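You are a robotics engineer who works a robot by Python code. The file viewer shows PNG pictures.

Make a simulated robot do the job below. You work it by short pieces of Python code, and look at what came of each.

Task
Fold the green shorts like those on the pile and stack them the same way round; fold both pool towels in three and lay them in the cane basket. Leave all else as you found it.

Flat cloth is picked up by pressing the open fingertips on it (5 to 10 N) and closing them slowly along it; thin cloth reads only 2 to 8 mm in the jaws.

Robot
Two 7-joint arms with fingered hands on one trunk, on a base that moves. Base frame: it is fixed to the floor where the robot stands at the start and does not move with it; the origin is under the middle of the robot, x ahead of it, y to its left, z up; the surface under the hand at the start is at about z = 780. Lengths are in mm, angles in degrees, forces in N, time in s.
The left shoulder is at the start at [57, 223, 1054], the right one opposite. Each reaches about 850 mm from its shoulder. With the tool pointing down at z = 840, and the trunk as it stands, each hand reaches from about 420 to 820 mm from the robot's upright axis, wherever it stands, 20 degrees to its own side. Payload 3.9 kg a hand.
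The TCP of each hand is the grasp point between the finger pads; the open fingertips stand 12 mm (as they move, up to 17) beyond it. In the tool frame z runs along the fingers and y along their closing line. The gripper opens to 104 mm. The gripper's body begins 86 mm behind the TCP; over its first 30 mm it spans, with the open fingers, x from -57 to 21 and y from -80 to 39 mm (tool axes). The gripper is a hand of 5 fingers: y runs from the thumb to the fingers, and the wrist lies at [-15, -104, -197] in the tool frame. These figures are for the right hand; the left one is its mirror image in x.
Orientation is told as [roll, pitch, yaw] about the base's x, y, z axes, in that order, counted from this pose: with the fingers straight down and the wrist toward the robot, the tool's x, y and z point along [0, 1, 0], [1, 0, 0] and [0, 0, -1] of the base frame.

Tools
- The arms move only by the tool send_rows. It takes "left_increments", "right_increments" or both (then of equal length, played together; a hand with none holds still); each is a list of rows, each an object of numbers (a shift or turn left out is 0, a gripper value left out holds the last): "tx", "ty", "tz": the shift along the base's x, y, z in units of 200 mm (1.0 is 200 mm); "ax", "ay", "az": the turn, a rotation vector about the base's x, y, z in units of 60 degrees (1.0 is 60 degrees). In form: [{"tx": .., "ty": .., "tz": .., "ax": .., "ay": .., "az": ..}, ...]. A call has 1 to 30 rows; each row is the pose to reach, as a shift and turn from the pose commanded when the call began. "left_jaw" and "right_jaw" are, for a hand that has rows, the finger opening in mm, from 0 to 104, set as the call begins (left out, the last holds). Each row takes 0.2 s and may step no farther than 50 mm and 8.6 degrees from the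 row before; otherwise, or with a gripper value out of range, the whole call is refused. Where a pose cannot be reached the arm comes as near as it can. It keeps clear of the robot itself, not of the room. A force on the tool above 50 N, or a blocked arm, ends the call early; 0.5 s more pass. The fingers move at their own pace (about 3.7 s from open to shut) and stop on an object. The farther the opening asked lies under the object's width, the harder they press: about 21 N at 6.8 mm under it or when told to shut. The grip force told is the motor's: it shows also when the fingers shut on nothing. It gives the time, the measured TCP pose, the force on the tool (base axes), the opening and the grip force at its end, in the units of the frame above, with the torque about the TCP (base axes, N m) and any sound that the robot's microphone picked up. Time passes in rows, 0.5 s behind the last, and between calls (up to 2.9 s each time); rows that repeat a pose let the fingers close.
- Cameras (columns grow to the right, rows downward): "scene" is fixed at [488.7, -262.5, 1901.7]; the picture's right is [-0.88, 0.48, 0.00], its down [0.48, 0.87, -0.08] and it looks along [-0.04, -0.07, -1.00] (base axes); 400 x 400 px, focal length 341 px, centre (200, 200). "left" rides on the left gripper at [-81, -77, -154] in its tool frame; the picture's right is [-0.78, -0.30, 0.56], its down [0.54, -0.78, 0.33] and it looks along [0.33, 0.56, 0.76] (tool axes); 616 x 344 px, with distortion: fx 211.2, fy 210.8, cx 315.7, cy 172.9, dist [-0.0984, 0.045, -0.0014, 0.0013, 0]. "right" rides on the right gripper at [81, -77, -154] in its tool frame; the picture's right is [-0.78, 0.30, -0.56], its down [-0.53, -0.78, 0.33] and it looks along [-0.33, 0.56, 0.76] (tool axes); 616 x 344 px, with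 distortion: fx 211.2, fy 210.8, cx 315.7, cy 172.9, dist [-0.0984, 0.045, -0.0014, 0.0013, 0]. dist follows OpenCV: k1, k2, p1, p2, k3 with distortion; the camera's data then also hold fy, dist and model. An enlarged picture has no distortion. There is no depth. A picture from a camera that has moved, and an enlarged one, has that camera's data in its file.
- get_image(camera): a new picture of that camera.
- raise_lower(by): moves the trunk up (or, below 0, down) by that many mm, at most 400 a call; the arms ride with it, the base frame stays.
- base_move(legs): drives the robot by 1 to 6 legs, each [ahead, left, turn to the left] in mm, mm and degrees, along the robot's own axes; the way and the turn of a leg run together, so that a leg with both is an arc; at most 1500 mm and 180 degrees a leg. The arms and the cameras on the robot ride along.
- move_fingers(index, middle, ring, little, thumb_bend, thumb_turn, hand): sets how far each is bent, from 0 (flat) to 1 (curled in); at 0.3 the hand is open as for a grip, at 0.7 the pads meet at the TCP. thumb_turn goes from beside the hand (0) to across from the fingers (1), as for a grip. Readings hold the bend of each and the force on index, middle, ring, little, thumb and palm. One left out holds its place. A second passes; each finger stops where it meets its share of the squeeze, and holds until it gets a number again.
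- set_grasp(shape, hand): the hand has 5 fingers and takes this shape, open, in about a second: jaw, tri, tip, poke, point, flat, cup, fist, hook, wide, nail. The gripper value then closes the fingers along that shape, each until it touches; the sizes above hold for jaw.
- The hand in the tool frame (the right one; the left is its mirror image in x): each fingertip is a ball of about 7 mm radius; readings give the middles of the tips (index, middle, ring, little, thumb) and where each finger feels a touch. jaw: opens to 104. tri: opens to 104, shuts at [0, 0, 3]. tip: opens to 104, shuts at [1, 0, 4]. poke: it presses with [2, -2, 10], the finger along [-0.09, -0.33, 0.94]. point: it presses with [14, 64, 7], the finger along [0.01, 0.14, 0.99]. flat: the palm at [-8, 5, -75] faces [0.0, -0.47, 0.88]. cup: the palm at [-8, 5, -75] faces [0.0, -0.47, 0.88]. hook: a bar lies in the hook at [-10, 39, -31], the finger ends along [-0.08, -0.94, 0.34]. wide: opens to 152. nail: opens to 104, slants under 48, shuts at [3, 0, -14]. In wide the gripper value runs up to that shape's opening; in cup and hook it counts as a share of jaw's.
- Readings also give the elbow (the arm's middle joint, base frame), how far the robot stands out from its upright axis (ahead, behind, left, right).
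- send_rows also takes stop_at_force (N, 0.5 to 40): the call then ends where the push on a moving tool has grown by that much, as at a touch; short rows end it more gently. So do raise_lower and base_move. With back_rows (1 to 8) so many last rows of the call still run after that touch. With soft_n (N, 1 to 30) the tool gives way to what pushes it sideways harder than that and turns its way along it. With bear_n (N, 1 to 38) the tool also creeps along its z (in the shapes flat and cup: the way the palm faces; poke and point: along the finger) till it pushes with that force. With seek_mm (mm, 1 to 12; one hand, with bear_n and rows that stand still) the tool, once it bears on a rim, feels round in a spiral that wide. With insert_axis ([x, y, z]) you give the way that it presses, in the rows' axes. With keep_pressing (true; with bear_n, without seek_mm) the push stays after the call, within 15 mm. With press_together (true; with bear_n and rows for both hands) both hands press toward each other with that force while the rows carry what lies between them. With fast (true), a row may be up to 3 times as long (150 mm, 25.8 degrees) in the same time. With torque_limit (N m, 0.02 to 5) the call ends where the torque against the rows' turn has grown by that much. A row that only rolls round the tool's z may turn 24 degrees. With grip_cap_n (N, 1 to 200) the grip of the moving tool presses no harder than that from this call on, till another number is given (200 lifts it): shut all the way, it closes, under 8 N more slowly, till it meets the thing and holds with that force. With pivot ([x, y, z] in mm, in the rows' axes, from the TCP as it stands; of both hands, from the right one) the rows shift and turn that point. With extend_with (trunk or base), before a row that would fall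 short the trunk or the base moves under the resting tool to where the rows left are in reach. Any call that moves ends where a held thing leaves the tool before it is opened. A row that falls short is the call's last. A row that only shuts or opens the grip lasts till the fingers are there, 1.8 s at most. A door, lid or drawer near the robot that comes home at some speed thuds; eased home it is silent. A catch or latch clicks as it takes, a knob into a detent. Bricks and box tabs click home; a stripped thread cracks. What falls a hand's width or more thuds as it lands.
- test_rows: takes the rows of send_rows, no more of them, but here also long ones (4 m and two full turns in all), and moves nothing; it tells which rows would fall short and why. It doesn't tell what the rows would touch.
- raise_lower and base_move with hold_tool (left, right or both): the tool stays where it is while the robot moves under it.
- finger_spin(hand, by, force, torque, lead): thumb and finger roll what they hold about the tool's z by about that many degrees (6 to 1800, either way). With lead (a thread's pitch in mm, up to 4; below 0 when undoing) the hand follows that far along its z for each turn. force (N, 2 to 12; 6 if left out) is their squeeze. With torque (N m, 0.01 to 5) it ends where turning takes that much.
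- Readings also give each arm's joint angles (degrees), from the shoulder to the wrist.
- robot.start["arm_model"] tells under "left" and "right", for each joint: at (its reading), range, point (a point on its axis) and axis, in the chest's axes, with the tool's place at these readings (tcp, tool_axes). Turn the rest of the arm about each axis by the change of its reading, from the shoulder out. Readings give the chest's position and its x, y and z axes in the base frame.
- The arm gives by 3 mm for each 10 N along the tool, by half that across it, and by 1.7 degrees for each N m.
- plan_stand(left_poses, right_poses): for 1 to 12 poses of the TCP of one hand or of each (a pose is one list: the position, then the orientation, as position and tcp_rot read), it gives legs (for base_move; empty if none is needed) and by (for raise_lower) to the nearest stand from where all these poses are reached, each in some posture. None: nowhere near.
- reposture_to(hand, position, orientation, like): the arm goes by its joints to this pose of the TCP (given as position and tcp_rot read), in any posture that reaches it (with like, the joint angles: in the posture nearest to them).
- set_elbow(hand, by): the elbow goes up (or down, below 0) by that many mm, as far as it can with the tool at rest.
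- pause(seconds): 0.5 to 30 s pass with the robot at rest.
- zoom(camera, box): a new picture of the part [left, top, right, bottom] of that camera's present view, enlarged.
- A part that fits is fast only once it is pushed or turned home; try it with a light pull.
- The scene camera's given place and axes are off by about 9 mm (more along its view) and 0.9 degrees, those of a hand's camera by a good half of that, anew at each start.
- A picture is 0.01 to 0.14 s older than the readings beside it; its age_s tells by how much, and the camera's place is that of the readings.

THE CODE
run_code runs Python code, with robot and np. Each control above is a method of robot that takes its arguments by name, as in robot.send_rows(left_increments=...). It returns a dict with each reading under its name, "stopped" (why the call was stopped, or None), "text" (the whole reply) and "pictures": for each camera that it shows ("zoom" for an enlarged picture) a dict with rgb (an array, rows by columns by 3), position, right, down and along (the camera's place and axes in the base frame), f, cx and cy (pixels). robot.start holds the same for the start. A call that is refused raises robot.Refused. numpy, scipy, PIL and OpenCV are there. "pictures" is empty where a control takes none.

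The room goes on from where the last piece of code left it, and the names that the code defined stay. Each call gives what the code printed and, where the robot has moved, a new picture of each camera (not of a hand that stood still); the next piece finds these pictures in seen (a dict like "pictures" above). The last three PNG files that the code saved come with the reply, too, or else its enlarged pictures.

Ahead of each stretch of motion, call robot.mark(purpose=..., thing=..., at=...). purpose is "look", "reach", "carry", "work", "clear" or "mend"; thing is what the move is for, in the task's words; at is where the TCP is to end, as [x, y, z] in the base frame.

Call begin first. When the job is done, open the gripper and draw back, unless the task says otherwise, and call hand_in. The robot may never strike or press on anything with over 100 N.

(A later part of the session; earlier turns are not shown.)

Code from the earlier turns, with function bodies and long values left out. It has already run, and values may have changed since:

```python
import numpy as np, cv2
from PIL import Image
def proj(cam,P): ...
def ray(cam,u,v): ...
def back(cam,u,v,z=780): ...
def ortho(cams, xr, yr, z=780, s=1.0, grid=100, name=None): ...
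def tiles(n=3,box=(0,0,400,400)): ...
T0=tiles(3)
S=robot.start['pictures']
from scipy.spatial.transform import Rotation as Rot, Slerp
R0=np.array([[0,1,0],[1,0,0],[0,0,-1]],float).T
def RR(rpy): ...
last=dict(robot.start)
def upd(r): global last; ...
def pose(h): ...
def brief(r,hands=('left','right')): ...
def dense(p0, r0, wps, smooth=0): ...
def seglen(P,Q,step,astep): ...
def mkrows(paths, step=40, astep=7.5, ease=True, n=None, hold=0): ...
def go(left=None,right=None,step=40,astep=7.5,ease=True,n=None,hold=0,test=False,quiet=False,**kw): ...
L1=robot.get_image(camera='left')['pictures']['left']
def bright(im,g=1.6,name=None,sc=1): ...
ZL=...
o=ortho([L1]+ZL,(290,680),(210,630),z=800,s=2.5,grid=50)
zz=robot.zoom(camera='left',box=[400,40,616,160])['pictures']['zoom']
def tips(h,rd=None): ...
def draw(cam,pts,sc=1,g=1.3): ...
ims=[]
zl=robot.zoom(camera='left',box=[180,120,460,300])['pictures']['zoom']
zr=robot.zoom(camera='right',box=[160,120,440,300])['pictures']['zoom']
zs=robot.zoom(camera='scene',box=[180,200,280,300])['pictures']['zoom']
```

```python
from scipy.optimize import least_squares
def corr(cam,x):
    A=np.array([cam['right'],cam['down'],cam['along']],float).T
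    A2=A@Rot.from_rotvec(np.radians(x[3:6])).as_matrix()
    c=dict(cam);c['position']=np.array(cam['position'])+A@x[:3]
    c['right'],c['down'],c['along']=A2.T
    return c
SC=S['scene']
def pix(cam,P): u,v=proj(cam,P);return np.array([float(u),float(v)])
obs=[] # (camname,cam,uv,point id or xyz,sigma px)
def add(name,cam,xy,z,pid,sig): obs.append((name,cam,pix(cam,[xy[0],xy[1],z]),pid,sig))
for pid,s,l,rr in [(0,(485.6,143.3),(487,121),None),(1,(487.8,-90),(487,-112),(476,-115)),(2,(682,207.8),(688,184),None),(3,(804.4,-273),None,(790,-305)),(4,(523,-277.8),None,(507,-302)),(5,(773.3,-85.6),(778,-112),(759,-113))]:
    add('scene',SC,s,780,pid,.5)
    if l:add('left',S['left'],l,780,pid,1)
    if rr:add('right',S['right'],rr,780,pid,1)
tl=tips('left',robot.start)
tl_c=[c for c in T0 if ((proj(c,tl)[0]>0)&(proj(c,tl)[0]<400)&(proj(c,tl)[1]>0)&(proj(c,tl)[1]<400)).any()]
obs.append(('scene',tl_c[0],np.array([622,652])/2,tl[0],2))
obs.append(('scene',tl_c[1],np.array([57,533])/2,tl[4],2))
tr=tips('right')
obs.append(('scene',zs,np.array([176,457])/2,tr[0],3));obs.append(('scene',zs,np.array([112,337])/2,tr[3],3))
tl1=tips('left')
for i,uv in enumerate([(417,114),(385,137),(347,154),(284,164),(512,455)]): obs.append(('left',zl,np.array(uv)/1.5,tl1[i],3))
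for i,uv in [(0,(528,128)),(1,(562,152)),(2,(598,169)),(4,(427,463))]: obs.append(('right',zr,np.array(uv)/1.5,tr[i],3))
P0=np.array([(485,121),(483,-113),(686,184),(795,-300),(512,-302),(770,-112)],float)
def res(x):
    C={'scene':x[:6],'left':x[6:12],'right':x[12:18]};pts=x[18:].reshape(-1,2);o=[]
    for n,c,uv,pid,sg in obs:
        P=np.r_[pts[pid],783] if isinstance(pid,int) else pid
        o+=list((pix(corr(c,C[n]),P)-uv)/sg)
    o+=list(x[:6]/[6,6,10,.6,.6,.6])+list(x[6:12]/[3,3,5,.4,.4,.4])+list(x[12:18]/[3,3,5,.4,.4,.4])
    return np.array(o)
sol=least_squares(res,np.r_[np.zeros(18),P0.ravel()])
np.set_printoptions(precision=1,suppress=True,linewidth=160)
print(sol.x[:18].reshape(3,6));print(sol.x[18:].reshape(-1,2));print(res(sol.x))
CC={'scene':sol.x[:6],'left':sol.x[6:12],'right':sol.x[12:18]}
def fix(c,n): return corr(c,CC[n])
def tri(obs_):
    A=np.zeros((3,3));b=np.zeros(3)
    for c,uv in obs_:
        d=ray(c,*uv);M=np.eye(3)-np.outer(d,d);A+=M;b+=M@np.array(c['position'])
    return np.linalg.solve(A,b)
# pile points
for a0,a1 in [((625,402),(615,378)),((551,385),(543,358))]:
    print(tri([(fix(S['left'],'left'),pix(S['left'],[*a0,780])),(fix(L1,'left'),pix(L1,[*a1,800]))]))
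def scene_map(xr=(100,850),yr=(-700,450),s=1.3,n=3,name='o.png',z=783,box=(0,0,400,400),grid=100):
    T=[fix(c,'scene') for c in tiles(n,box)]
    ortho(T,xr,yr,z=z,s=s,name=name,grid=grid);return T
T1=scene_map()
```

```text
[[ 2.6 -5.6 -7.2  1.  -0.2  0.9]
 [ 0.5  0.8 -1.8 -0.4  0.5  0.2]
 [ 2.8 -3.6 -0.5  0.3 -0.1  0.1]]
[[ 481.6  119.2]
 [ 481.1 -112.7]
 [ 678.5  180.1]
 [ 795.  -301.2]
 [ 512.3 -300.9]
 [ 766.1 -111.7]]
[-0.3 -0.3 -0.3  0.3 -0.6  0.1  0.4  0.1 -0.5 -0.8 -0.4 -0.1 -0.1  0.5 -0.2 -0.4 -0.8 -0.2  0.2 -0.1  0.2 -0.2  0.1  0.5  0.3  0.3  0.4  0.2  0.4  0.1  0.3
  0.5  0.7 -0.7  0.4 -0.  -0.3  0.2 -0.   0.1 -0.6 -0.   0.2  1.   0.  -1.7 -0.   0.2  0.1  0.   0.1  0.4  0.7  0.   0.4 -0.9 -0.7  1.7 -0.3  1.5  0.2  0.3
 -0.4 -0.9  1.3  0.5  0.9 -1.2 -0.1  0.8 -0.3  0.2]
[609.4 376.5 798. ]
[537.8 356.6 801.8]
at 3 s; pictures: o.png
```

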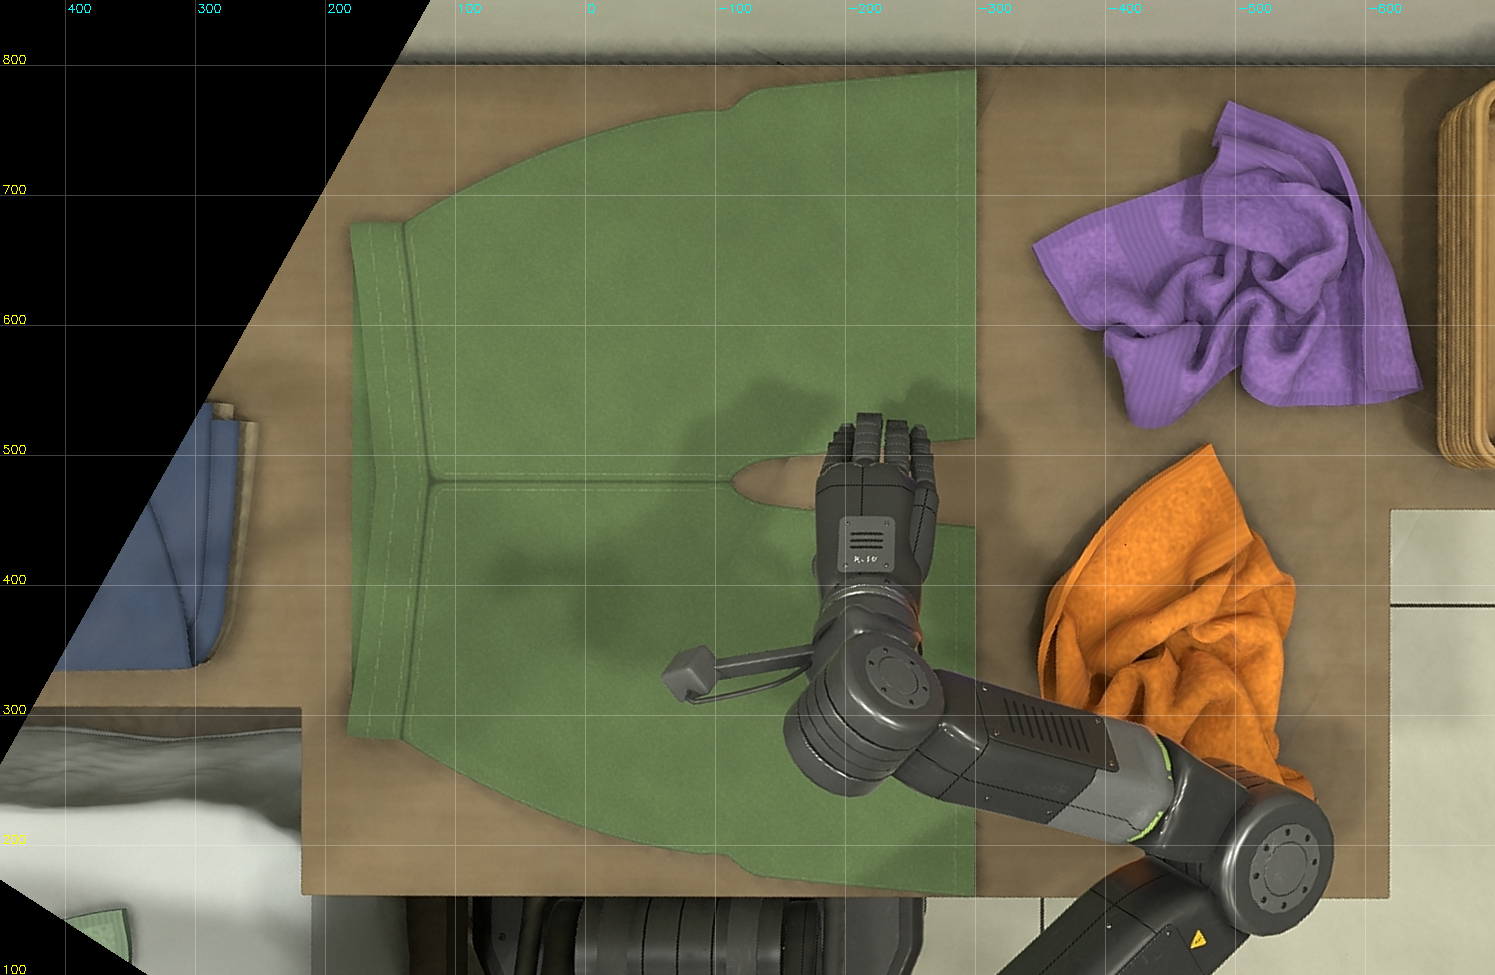

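```python
for pit in (0,-20,15):
    r=robot.plan_stand(left_poses=[[655,150,795,0,0,0],[480,150,930,0,pit/2,0],[305,150,800,0,pit,0]],right_poses=[[745,-265,795,0,0,0],[480,-265,1000,0,pit/2,0],[215,-265,800,0,pit,0]])
    print(pit,r['text'])
go(left=[((655,150,850),(0,0,0)),((655,150,795),None)],right=[((745,-265,850),(0,0,0)),((745,-265,795),None)],test=True);
go(left=[((305,150,800),(0,0,0))],right=[((215,-265,800),(0,0,0))],test=True);
```

```text
0 legs: [[75.0, -75.0, 0.0], [0.0, 0.0, 15.0]]
by: 200.0
-20 legs: None
by: None
15 legs: [[150.0, 0.0, 0.0]]
by: 200.0
every row is in reach
left fingertips at the last pose, as now bent (base frame): [[713.0, 144.0, 793.0], [714.0, 161.0, 792.0], [715.0, 178.0, 796.0], [712.0, 193.0, 815.0], [596.0, 150.0, 793.0]]
right fingertips at the last pose, as now bent (base frame): [[802.0, -260.0, 793.0], [803.0, -277.0, 792.0], [803.0, -294.0, 796.0], [801.0, -309.0, 815.0], [685.0, -266.0, 794.0]]
left hand would fall short: row 6, 7, 8, 9, 10, 11, 12 (row 6: joint 4 at its end (1 is at the shoulder); short by 5.0 mm and 0.0 degrees; the last pose is in reach with the trunk moved by 100.0 mm; with extend_with the robot looks for a place from which the rows are in reach)
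right hand would fall short: row 4, 5, 6, 7, 8, 9, 10, 11, 12 (row 4: joint 4 at its end (1 is at the shoulder); short by 18.0 mm and 0.0 degrees; the last pose is in reach with the trunk moved by 150.0 mm; with extend_with the robot looks for a place from which the rows are in reach)
left fingertips at the last pose, as now bent (base frame): [[363.0, 144.0, 798.0], [364.0, 161.0, 797.0], [365.0, 178.0, 801.0], [362.0, 193.0, 820.0], [246.0, 150.0, 798.0]]
right fingertips at the last pose, as now bent (base frame): [[272.0, -260.0, 798.0], [273.0, -277.0, 797.0], [273.0, -294.0, 801.0], [271.0, -309.0, 820.0], [155.0, -266.0, 799.0]]
at 3 s; pictures: scene
```

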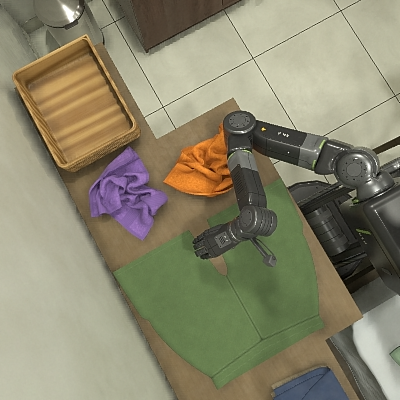

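```python
robot.mark(purpose='reach',thing='green shorts, far waist corner and far hem corner',at=[655,150,830])
r=go(left=[((600,230,930),(5,0,0)),((655,150,830),(0,0,0))],right=[((620,-250,885),(0,0,0)),((715,-265,830),(0,0,0))],left_jaw=50,right_jaw=50)
print(r['left_fingertips'],r['right_fingertips'],r['left_bend'],r['chest position'],r['trunk travel left (down, up)'])
zr=robot.zoom(camera='right',box=[160,60,460,300])['pictures']['zoom']
zl=robot.zoom(camera='left',box=[160,60,460,300])['pictures']['zoom']
Image.fromarray(np.vstack([draw(fix(zl,'left'),tips('left'),1.5,1.6),draw(fix(zr,'right'),tips('right'),1.5,1.6)])).save('b.png')
```

```text
t 7.1 stopped: None
  left [654.7, 149.6, 830.3] [0.1, -0.2, 0.0] F [0.2, 0.2, 0.6] open 49.0 grip 0.1 ff [0.0, 0.0, 0.0, 0.0, 0.1, 0.0] elb [337.0, 379.0, 981.0]
  right [714.9, -265.7, 830.9] [0.0, 0.2, 0.0] F [-0.3, 0.1, 0.1] open 50.1 grip 0.0 ff [0.0, 0.0, 0.1, 0.0, 0.0, 0.0] elb [330.0, -375.0, 954.0]
   left joints allow a turn about the tool's z of: [100.0, -100.0] | right joints allow a turn about the tool's z of: [80.0, -10.0]
[[-7.0, 32.0, 4.3], [11.1, 31.6, 4.0], [27.0, 33.3, 0.3], [42.1, 34.8, -12.3], [-0.3, -32.2, 3.5]] [[6.3, 32.0, 4.1], [-10.6, 31.7, 4.6], [-26.4, 33.2, 0.1], [-42.5, 35.0, -11.9], [-0.7, -33.2, 2.7]] [0.51, 0.51, 0.5, 0.51, 0.51, 1.0] [20.8, -0.3, 1058.7] [-178.0, 214.0]
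at 7 s; pictures: scene, right, left, b.png
```

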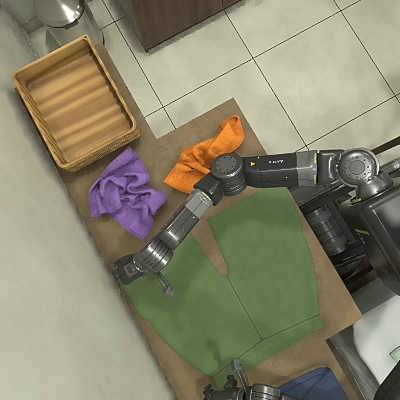

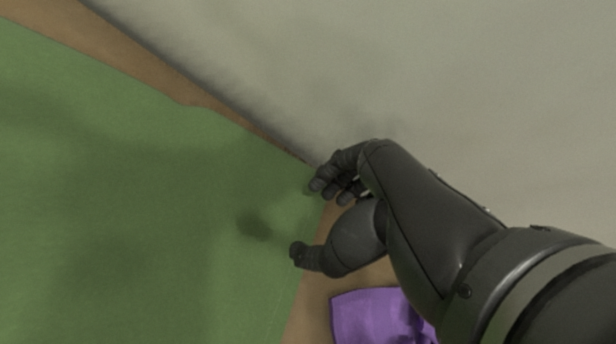

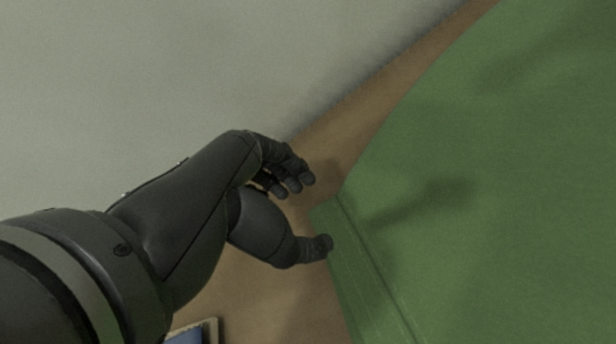

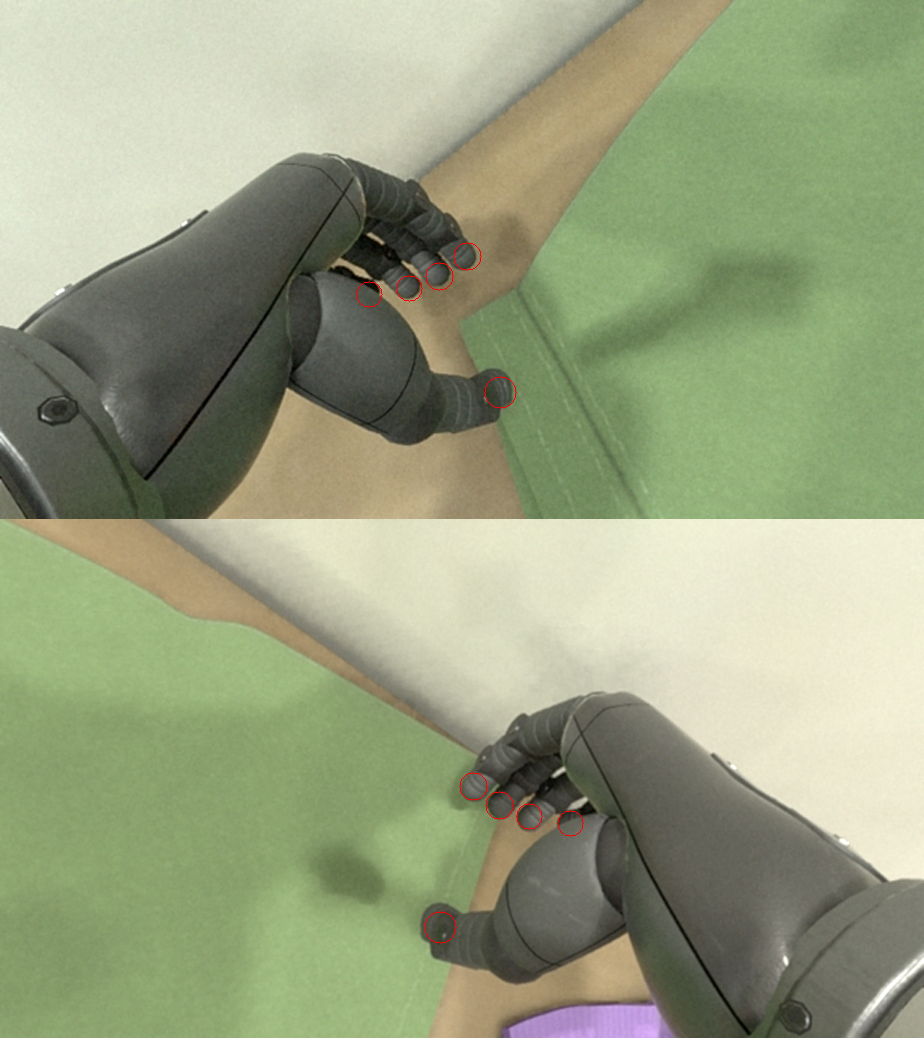

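```python
def still(h,n): return {h+'_increments':[dict(tx=0.0) for _ in range(n)]}
def view(h,name,box=(180,90,440,290),sc=1.6,g=1.6):
    z=robot.zoom(camera=h,box=list(box))['pictures']['zoom']
    return bright(z['rgb'],g,name,sc)
robot.mark(purpose='reach',thing='green shorts, far waist corner',at=[655,152,792])
r=go(left=[((655,152,800),(0,0,0))],step=20)
r=upd(robot.send_rows(**still('left',4),bear_n=7));brief(r,['left'])
view('left','a.png')
zs=robot.zoom(camera='scene',box=[95,235,165,305])['pictures']['zoom']
ortho(fix(zs,'scene'),(620,840),(-370,-150),z=860,s=3,grid=20,name='c.png');
```

```text
t 7.9 stopped: None
  left [654.7, 152.9, 799.9] [0.1, -0.1, 0.0] F [0.2, -0.3, 0.5] open 49.0 grip 0.1 ff [0.0, 0.0, 0.0, 0.0, 0.0, 0.0] elb [333.0, 380.0, 971.0]
   left joints allow a turn about the tool's z of: [90.0, -100.0]
t 9.1 stopped: None
  left [655.4, 152.0, 793.0] [0.0, 0.0, -0.1] F [0.2, 0.1, 6.3] open 49.8 grip 0.1 ff [0.0, 0.0, 0.0, 0.1, 0.0, 0.0] elb [332.0, 378.0, 967.0]
   left joints allow a turn about the tool's z of: [90.0, -100.0]
at 9 s; pictures: scene, left, a.png, c.png
```

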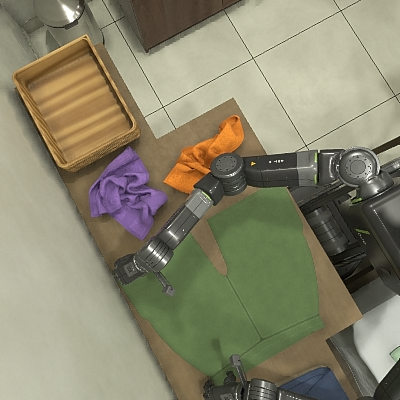

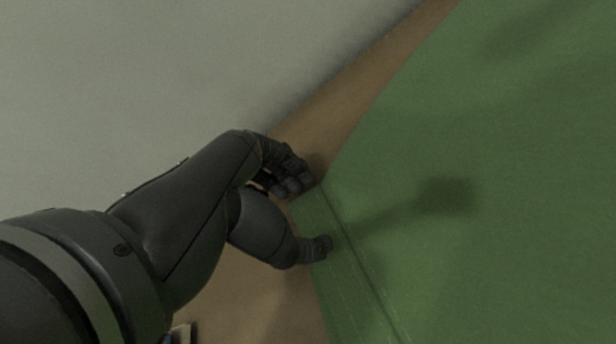

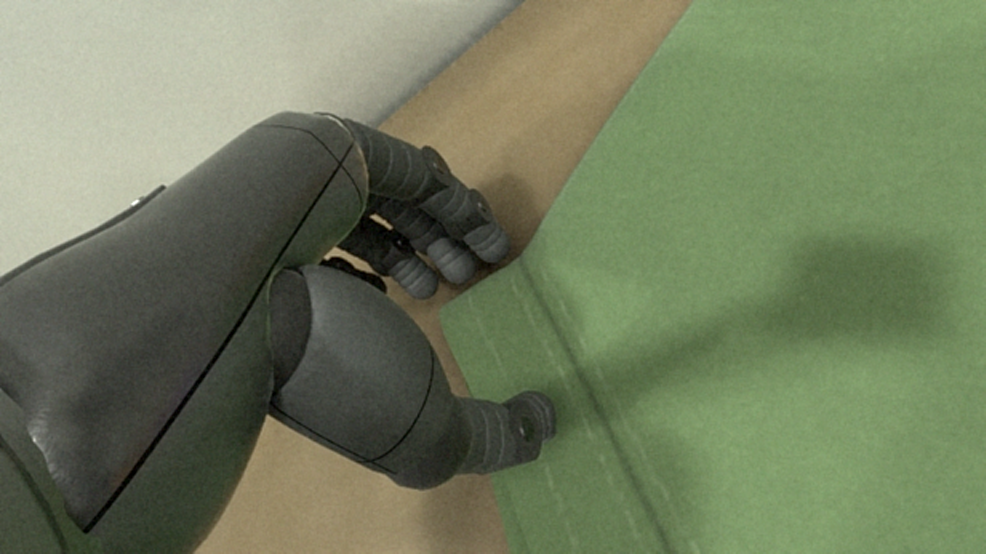

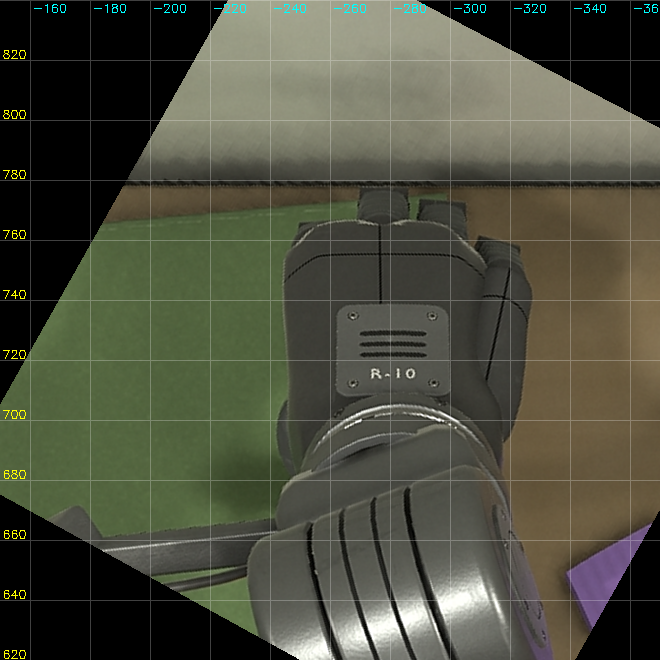

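```python
r=upd(robot.send_rows(**still('left',10),left_jaw=0,bear_n=7));brief(r,['left']);print(r['left_fingertips'])
view('left','a.png');
```

```text
t 13.5 stopped: None
  left [654.9, 151.3, 793.2] [-0.1, 0.1, -0.2] F [-1.4, -0.7, 6.2] open 0.0 grip 20.5 ff [0.0, 0.1, 0.0, 0.0, 0.0, 0.0] elb [332.0, 378.0, 967.0]
   left joints allow a turn about the tool's z of: [90.0, -100.0]
[[-5.6, 0.2, 2.9], [12.3, -2.5, 2.7], [26.8, 0.1, 0.9], [42.7, 2.2, -11.0], [-0.7, -17.7, 1.0]]
at 14 s; pictures: scene, left, a.png
```

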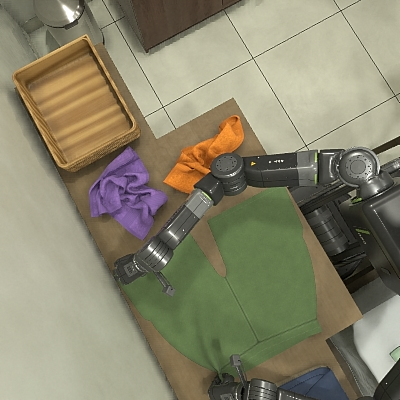

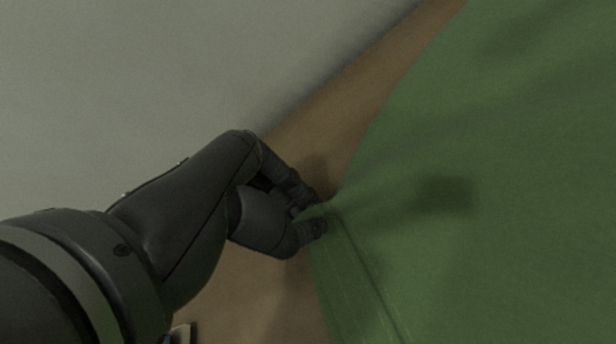

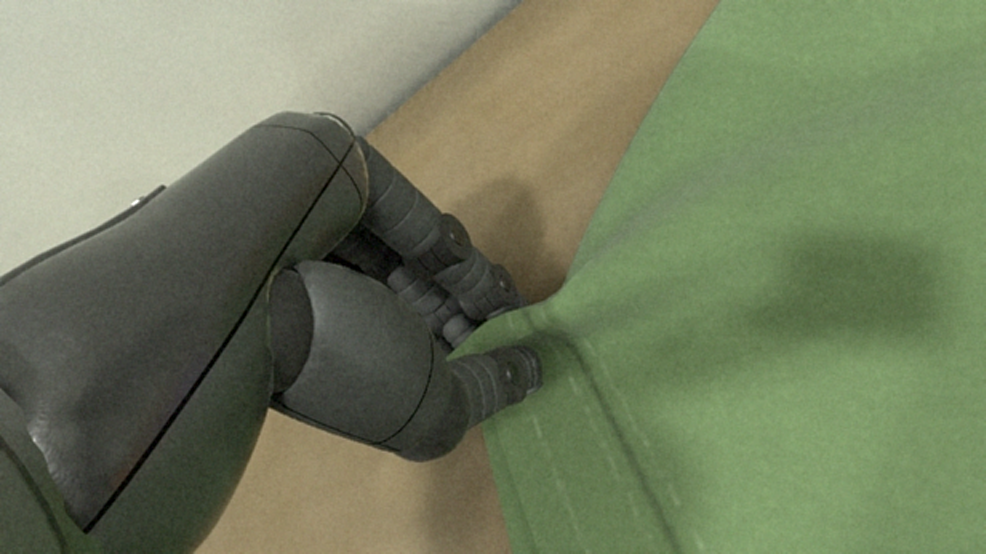

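```python
robot.mark(purpose='reach',thing='green shorts, far hem corner',at=[746,-274,793])
r=go(right=[((735,-272,815),(0,0,-35)),((746,-274,799),(0,0,-40))],step=25)
r=upd(robot.send_rows(**still('right',4),bear_n=7));brief(r,['right'])
view('right','a.png');
```

```text
t 15.5 stopped: None
  right [746.0, -273.7, 799.4] [0.3, -0.1, -40.2] F [0.0, -0.1, 0.0] open 50.1 grip 0.0 ff [0.0, 0.0, 0.0, 0.1, 0.0, 0.1] elb [366.0, -312.0, 989.0]
   right joints allow a turn about the tool's z of: [20.0, -50.0]
t 16.5 stopped: None
  right [746.8, -273.7, 793.5] [0.4, -0.3, -40.1] F [-0.4, 0.2, 7.8] open 50.1 grip 0.1 ff [0.1, 0.0, 0.0, 0.0, 0.0, 0.1] elb [365.0, -311.0, 986.0]
   right joints allow a turn about the tool's z of: [20.0, -40.0]
at 17 s; pictures: scene, right, a.png
```

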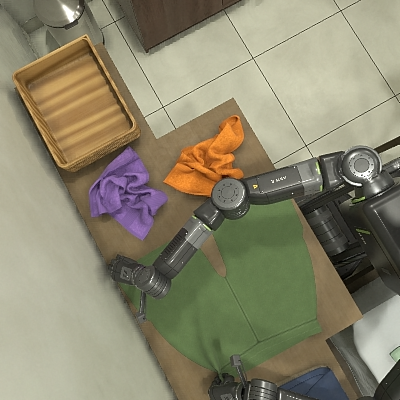

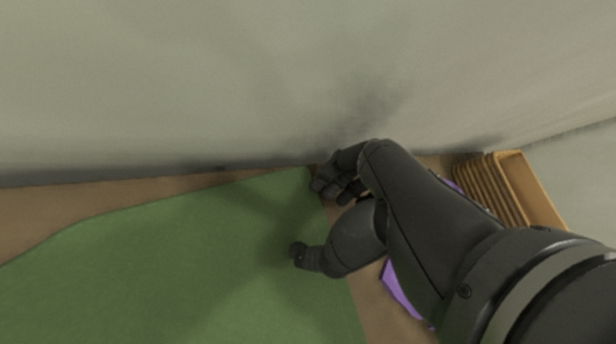

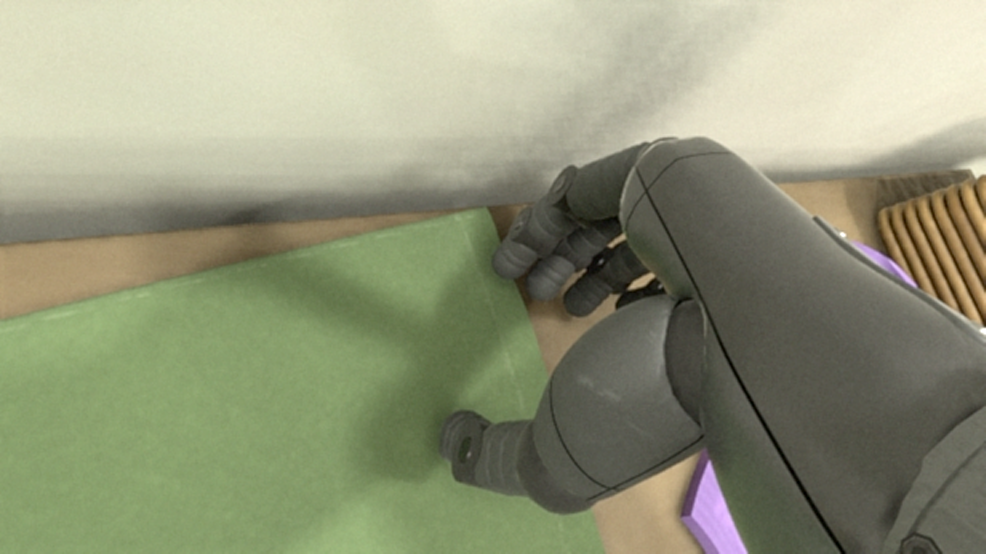

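```python
r=upd(robot.send_rows(**still('right',10),right_jaw=0,bear_n=7));brief(r,['right']);print(r['right_fingertips'])
view('right','a.png');
T1=scene_map(xr=(120,850),yr=(-450,300),s=1.3,box=(90,160,350,400))
```

```text
t 20.9 stopped: None
  right [746.4, -272.1, 793.3] [0.1, -0.1, -39.9] F [-1.9, 1.3, 7.3] open 0.0 grip 21.2 ff [0.0, 0.0, 0.1, 0.0, 0.0, 0.1] elb [366.0, -309.0, 986.0]
   right joints allow a turn about the tool's z of: [20.0, -40.0]
[[6.8, -1.1, 2.1], [-9.5, -1.0, 3.8], [-26.6, -0.6, 0.8], [-42.9, 2.2, -12.2], [1.3, -16.0, 2.5]]
at 21 s; pictures: scene, right, a.png, o.png
```

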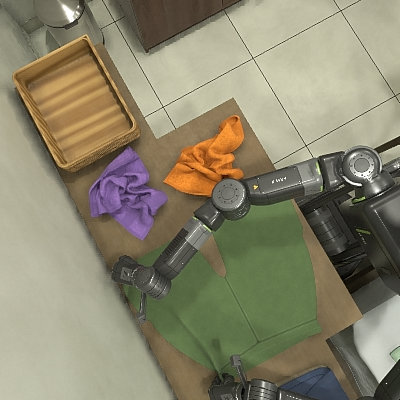

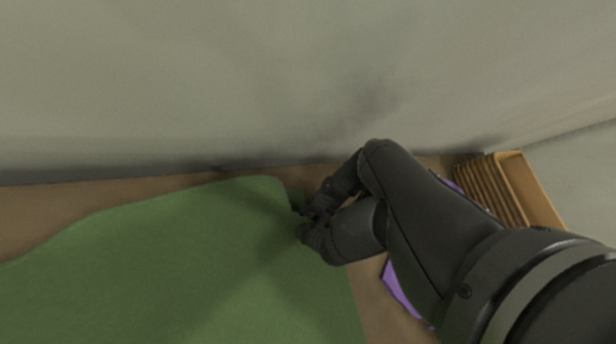

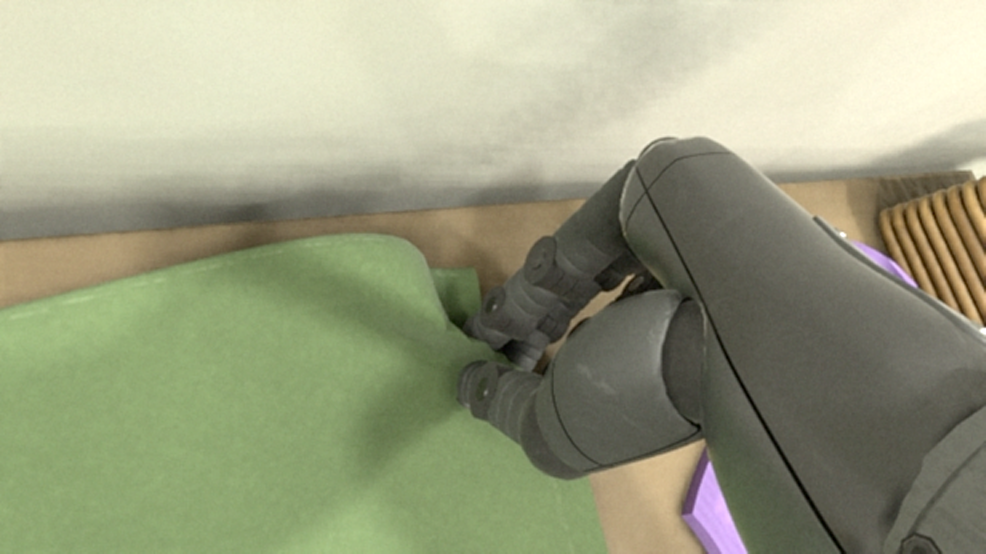

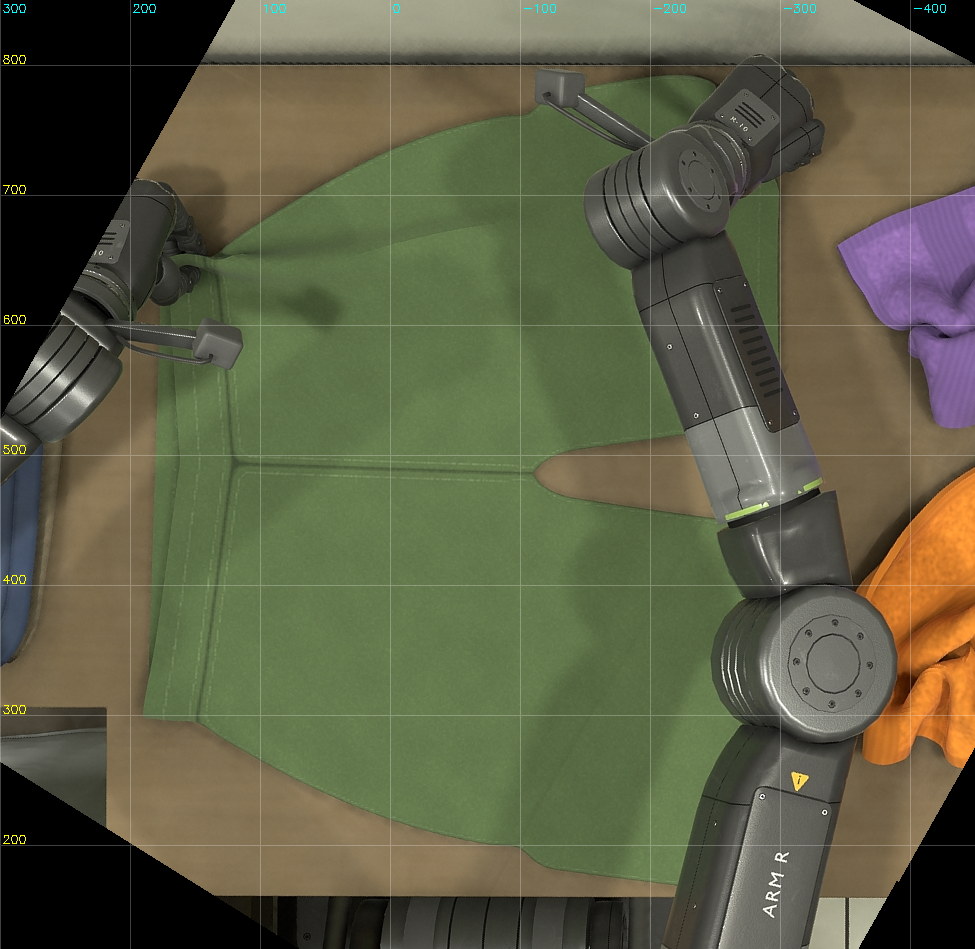

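```python
robot.mark(purpose='work',thing='green shorts, fold far leg over near leg',at=[715,-270,860])
r=go(left=[((636,152,845),(0,0,0))],right=[((715,-270,860),(0,0,-33))],step=25)
a=view('left',None,sc=1.2);b=view('right',None,sc=1.2)
Image.fromarray(np.vstack([a,b])).save('a.png')
```

```text
t 22.1 stopped: None
  left [636.3, 152.5, 841.7] [0.0, 0.0, -0.1] F [-0.2, -1.4, -0.1] open 0.0 grip 21.0 ff [0.0, 0.0, 0.1, 0.0, 0.0, 0.1] elb [330.0, 390.0, 985.0]
  right [714.4, -271.5, 856.6] [0.1, -0.2, -33.3] F [0.2, 0.6, -0.5] open 0.0 grip 20.9 ff [0.0, 0.0, 0.0, 0.0, 0.1, 0.0] elb [349.0, -362.0, 1003.0]
   left joints allow a turn about the tool's z of: [110.0, -110.0] | right joints allow a turn about the tool's z of: [40.0, -40.0]
at 22 s; pictures: scene, right, left, a.png
```

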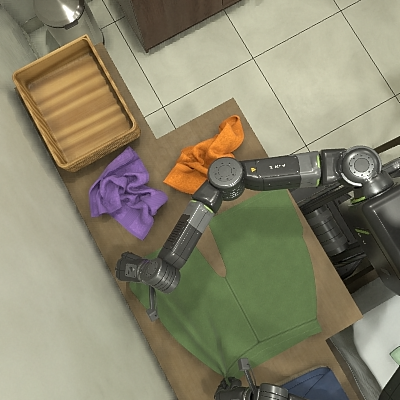

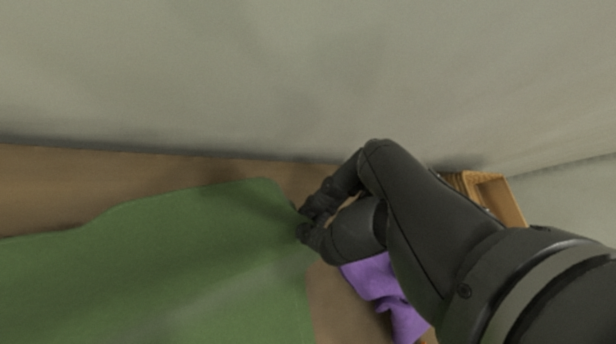

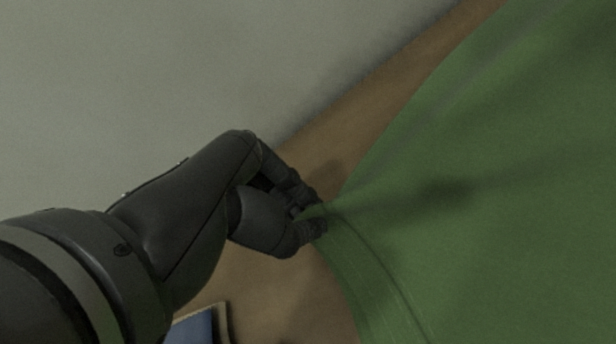

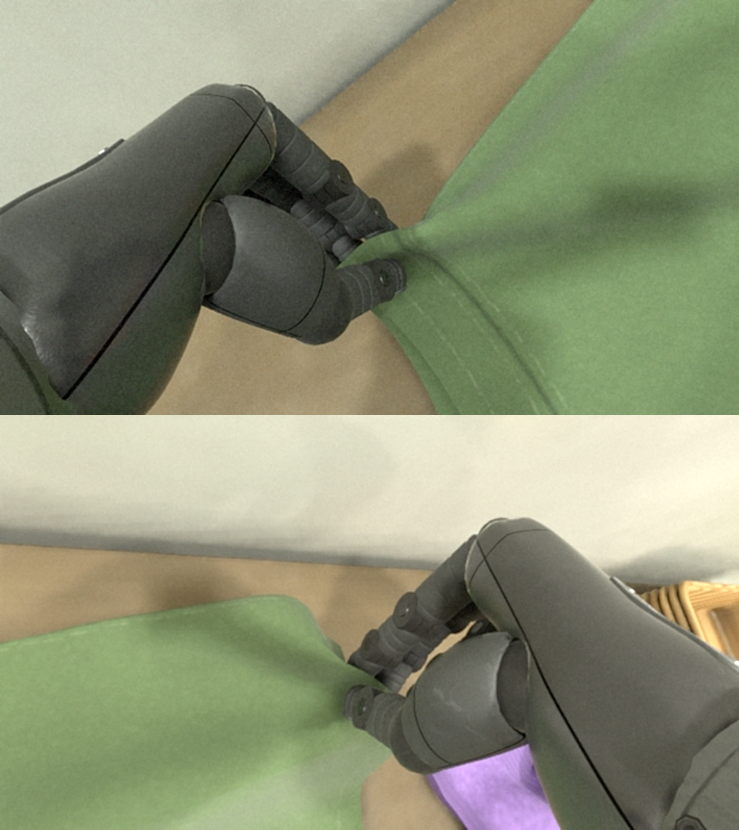

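```python
robot.mark(purpose='work',thing='green shorts, fold far leg over near leg',at=[490,-258,985])
r=go(left=[((585,153,888),(0,-7,0)),((540,155,908),(0,-12,0)),((500,156,914),(0,-15,0))],right=[((635,-267,935),(0,-7,-22)),((560,-262,975),(0,-12,-10)),((490,-258,988),(0,-15,0))],step=32)
r=upd(robot.raise_lower(by=190,hold_tool='both'));brief(r);print(r['chest position'],r['chest axes'],r['trunk travel left (down, up)'])
for pl,pr in ((-30,-20),(-20,-10),(-10,0)):
    go(left=[((440,157,898),(0,-20,0)),((390,158,860),(0,pl,0)),((352,160,808),(0,pl,0))],right=[((385,-253,955),(0,-15,14)),((300,-248,890),(0,pr,28)),((240,-244,808),(0,pr,38))],step=32,test=True)
```

```text
t 24.9 stopped: None
  left [500.7, 155.7, 913.5] [0.1, -14.7, 0.0] F [-0.2, -1.2, 0.0] open 0.0 grip 20.6 ff [0.0, 0.0, 0.0, 0.1, 0.0, 0.0] elb [282.0, 456.0, 1000.0]
  right [490.8, -258.3, 987.9] [-0.3, -15.2, 0.3] F [0.2, 0.5, -0.4] open 0.0 grip 20.7 ff [0.1, 0.0, 0.0, 0.0, 0.1, 0.1] elb [202.0, -516.0, 1033.0]
   left joints allow a turn about the tool's z of: [240.0, -90.0] | right joints allow a turn about the tool's z of: [310.0, -30.0]
t 28.4 stopped: None
  left [499.6, 155.8, 913.4] [0.1, -14.7, 0.0] F [-0.1, -1.0, -0.1] open 0.0 grip 21.2 ff [0.1, 0.0, 0.0, 0.0, 0.0, 0.0] elb [218.0, 442.0, 1121.1]
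  right [490.9, -257.7, 987.1] [-0.2, -14.9, 0.3] F [0.1, 0.6, -0.5] open 0.0 grip 20.9 ff [0.0, 0.0, 0.1, 0.0, 0.1, 0.1] elb [149.0, -508.0, 1166.0]
   
[-27.8, -0.6, 1250.8] [[1.0, 0.0, -0.0044], [0.0, 1.0, 0.0005], [0.0044, -0.0005, 1.0]] [-368.0, 24.0]
every row is in reach
left fingertips at the last pose, as now bent (base frame): [[354.0, 154.0, 805.0], [352.0, 172.0, 804.0], [353.0, 187.0, 807.0], [348.0, 202.0, 819.0], [340.0, 159.0, 797.0]]
right fingertips at the last pose, as now bent (base frame): [[236.0, -238.0, 806.0], [246.0, -252.0, 804.0], [256.0, -265.0, 807.0], [264.0, -280.0, 820.0], [228.0, -251.0, 800.0]]
every row is in reach
left fingertips at the last pose, as now bent (base frame): [[353.0, 154.0, 805.0], [352.0, 172.0, 805.0], [353.0, 187.0, 807.0], [350.0, 202.0, 820.0], [338.0, 159.0, 800.0]]
right fingertips at the last pose, as now bent (base frame): [[235.0, -238.0, 805.0], [245.0, -252.0, 804.0], [256.0, -265.0, 807.0], [265.0, -278.0, 820.0], [227.0, -251.0, 803.0]]
every row is in reach
left fingertips at the last pose, as now bent (base frame): [[353.0, 154.0, 805.0], [351.0, 172.0, 805.0], [353.0, 187.0, 807.0], [352.0, 202.0, 820.0], [337.0, 159.0, 802.0]]
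right fingertips at the last pose, as now bent (base frame): [[235.0, -239.0, 805.0], [244.0, -253.0, 804.0], [256.0, -266.0, 807.0], [267.0, -277.0, 820.0], [226.0, -252.0, 805.0]]
at 29 s; pictures: scene, right, left
```

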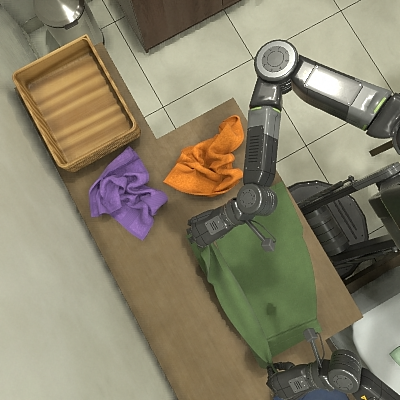

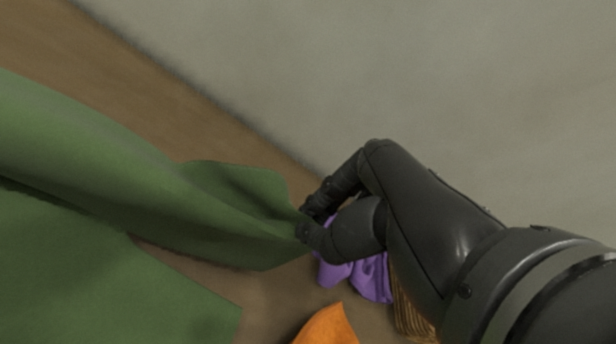

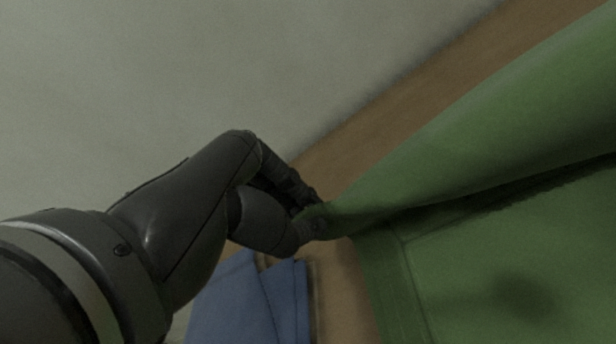

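```python
T1=scene_map(xr=(120,700),yr=(-450,300),s=1.6,box=(150,160,350,400))
```

```text
at 29 s; pictures: o.png
```

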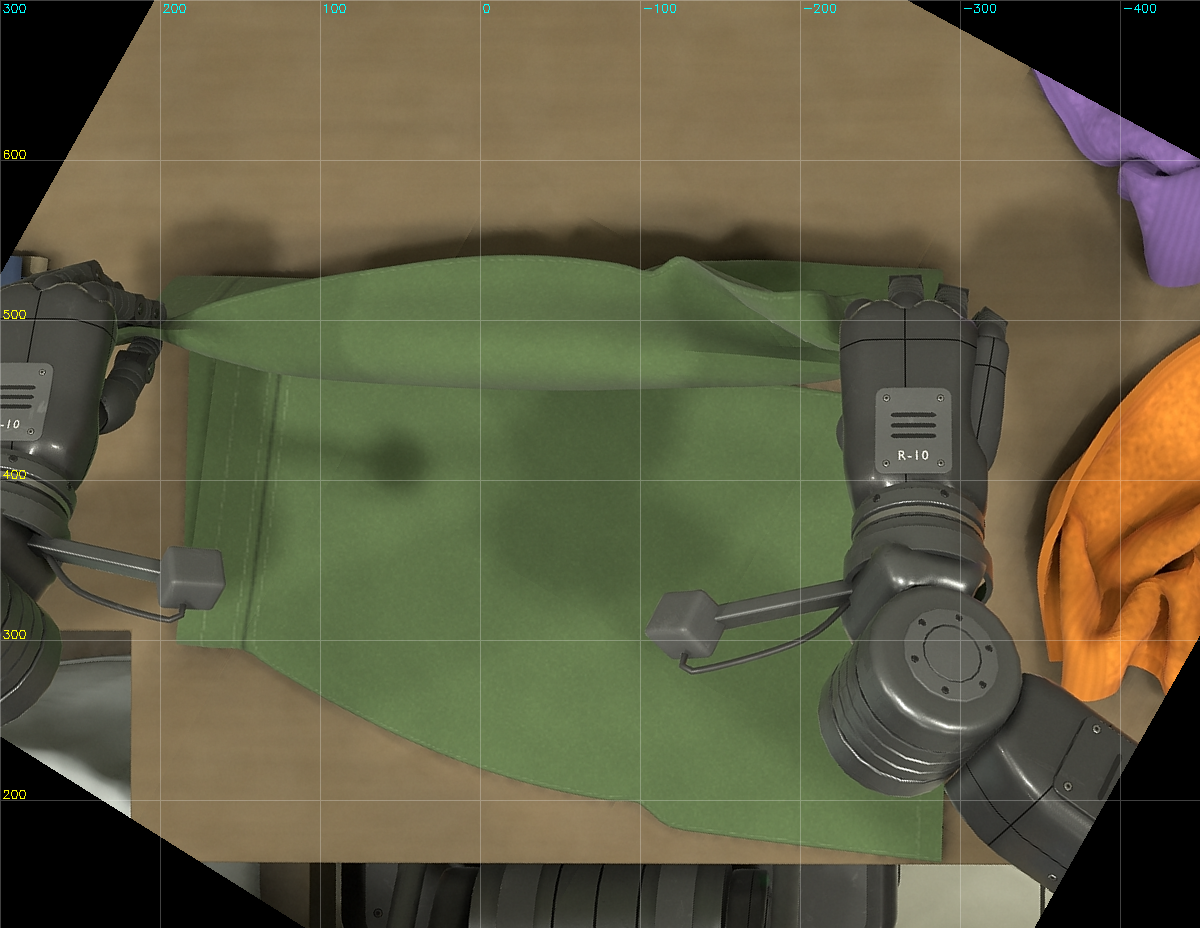

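```python
Lp=[((440,157,902),(0,-30,0)),((390,159,870),(0,-42,0)),((358,161,830),(0,-50,0))]
Rp=[((385,-254,962),(0,-30,10)),((305,-250,905),(0,-38,22)),((258,-246,840),(0,-42,30))]
r=go(left=Lp,right=Rp,step=32,test=True)
```

```text
every row is in reach
left fingertips at the last pose, as now bent (base frame): [[361.0, 155.0, 828.0], [359.0, 173.0, 827.0], [359.0, 188.0, 829.0], [350.0, 203.0, 839.0], [350.0, 160.0, 816.0]]
right fingertips at the last pose, as now bent (base frame): [[255.0, -239.0, 838.0], [264.0, -254.0, 837.0], [271.0, -269.0, 840.0], [273.0, -287.0, 851.0], [248.0, -249.0, 828.0]]
at 29 s; pictures: scene
```

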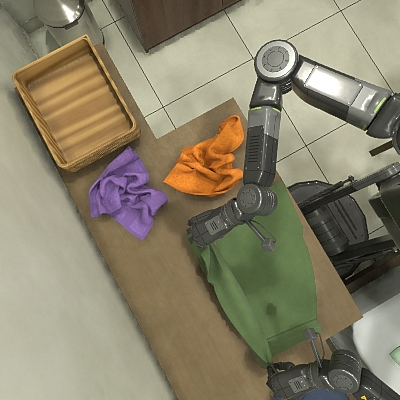

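```python
robot.mark(purpose='work',thing='green shorts, fold far leg over near leg',at=[258,-246,840])
r=go(left=Lp,right=Rp,step=32)
T1=scene_map(xr=(120,700),yr=(-450,300),s=1.6,box=(150,160,350,400),z=790)
a=view('left',None,box=(200,60,616,344),sc=1.3);b=view('right',None,box=(0,60,416,344),sc=1.3)
Image.fromarray(np.vstack([a,b])).save('a.png')
```

```text
t 33.1 stopped: None
  left [358.5, 161.4, 830.5] [0.3, -50.1, -0.3] F [-0.2, -1.2, -0.2] open 0.0 grip 20.6 ff [0.1, 0.0, 0.0, 0.0, 0.0, 0.0] elb [117.0, 438.0, 1029.1]
  right [257.4, -246.2, 840.6] [0.0, -42.3, 29.9] F [0.2, 1.0, 0.5] open 0.0 grip 21.4 ff [0.0, 0.0, 0.0, 0.1, 0.0, 0.0] elb [-147.0, -459.0, 1088.0]
   left joints allow a turn about the tool's z of: [280.0, -150.0] | right joints allow a turn about the tool's z of: [60.0, -10.0]
at 33 s; pictures: scene, right, left, o.png, a.png
```

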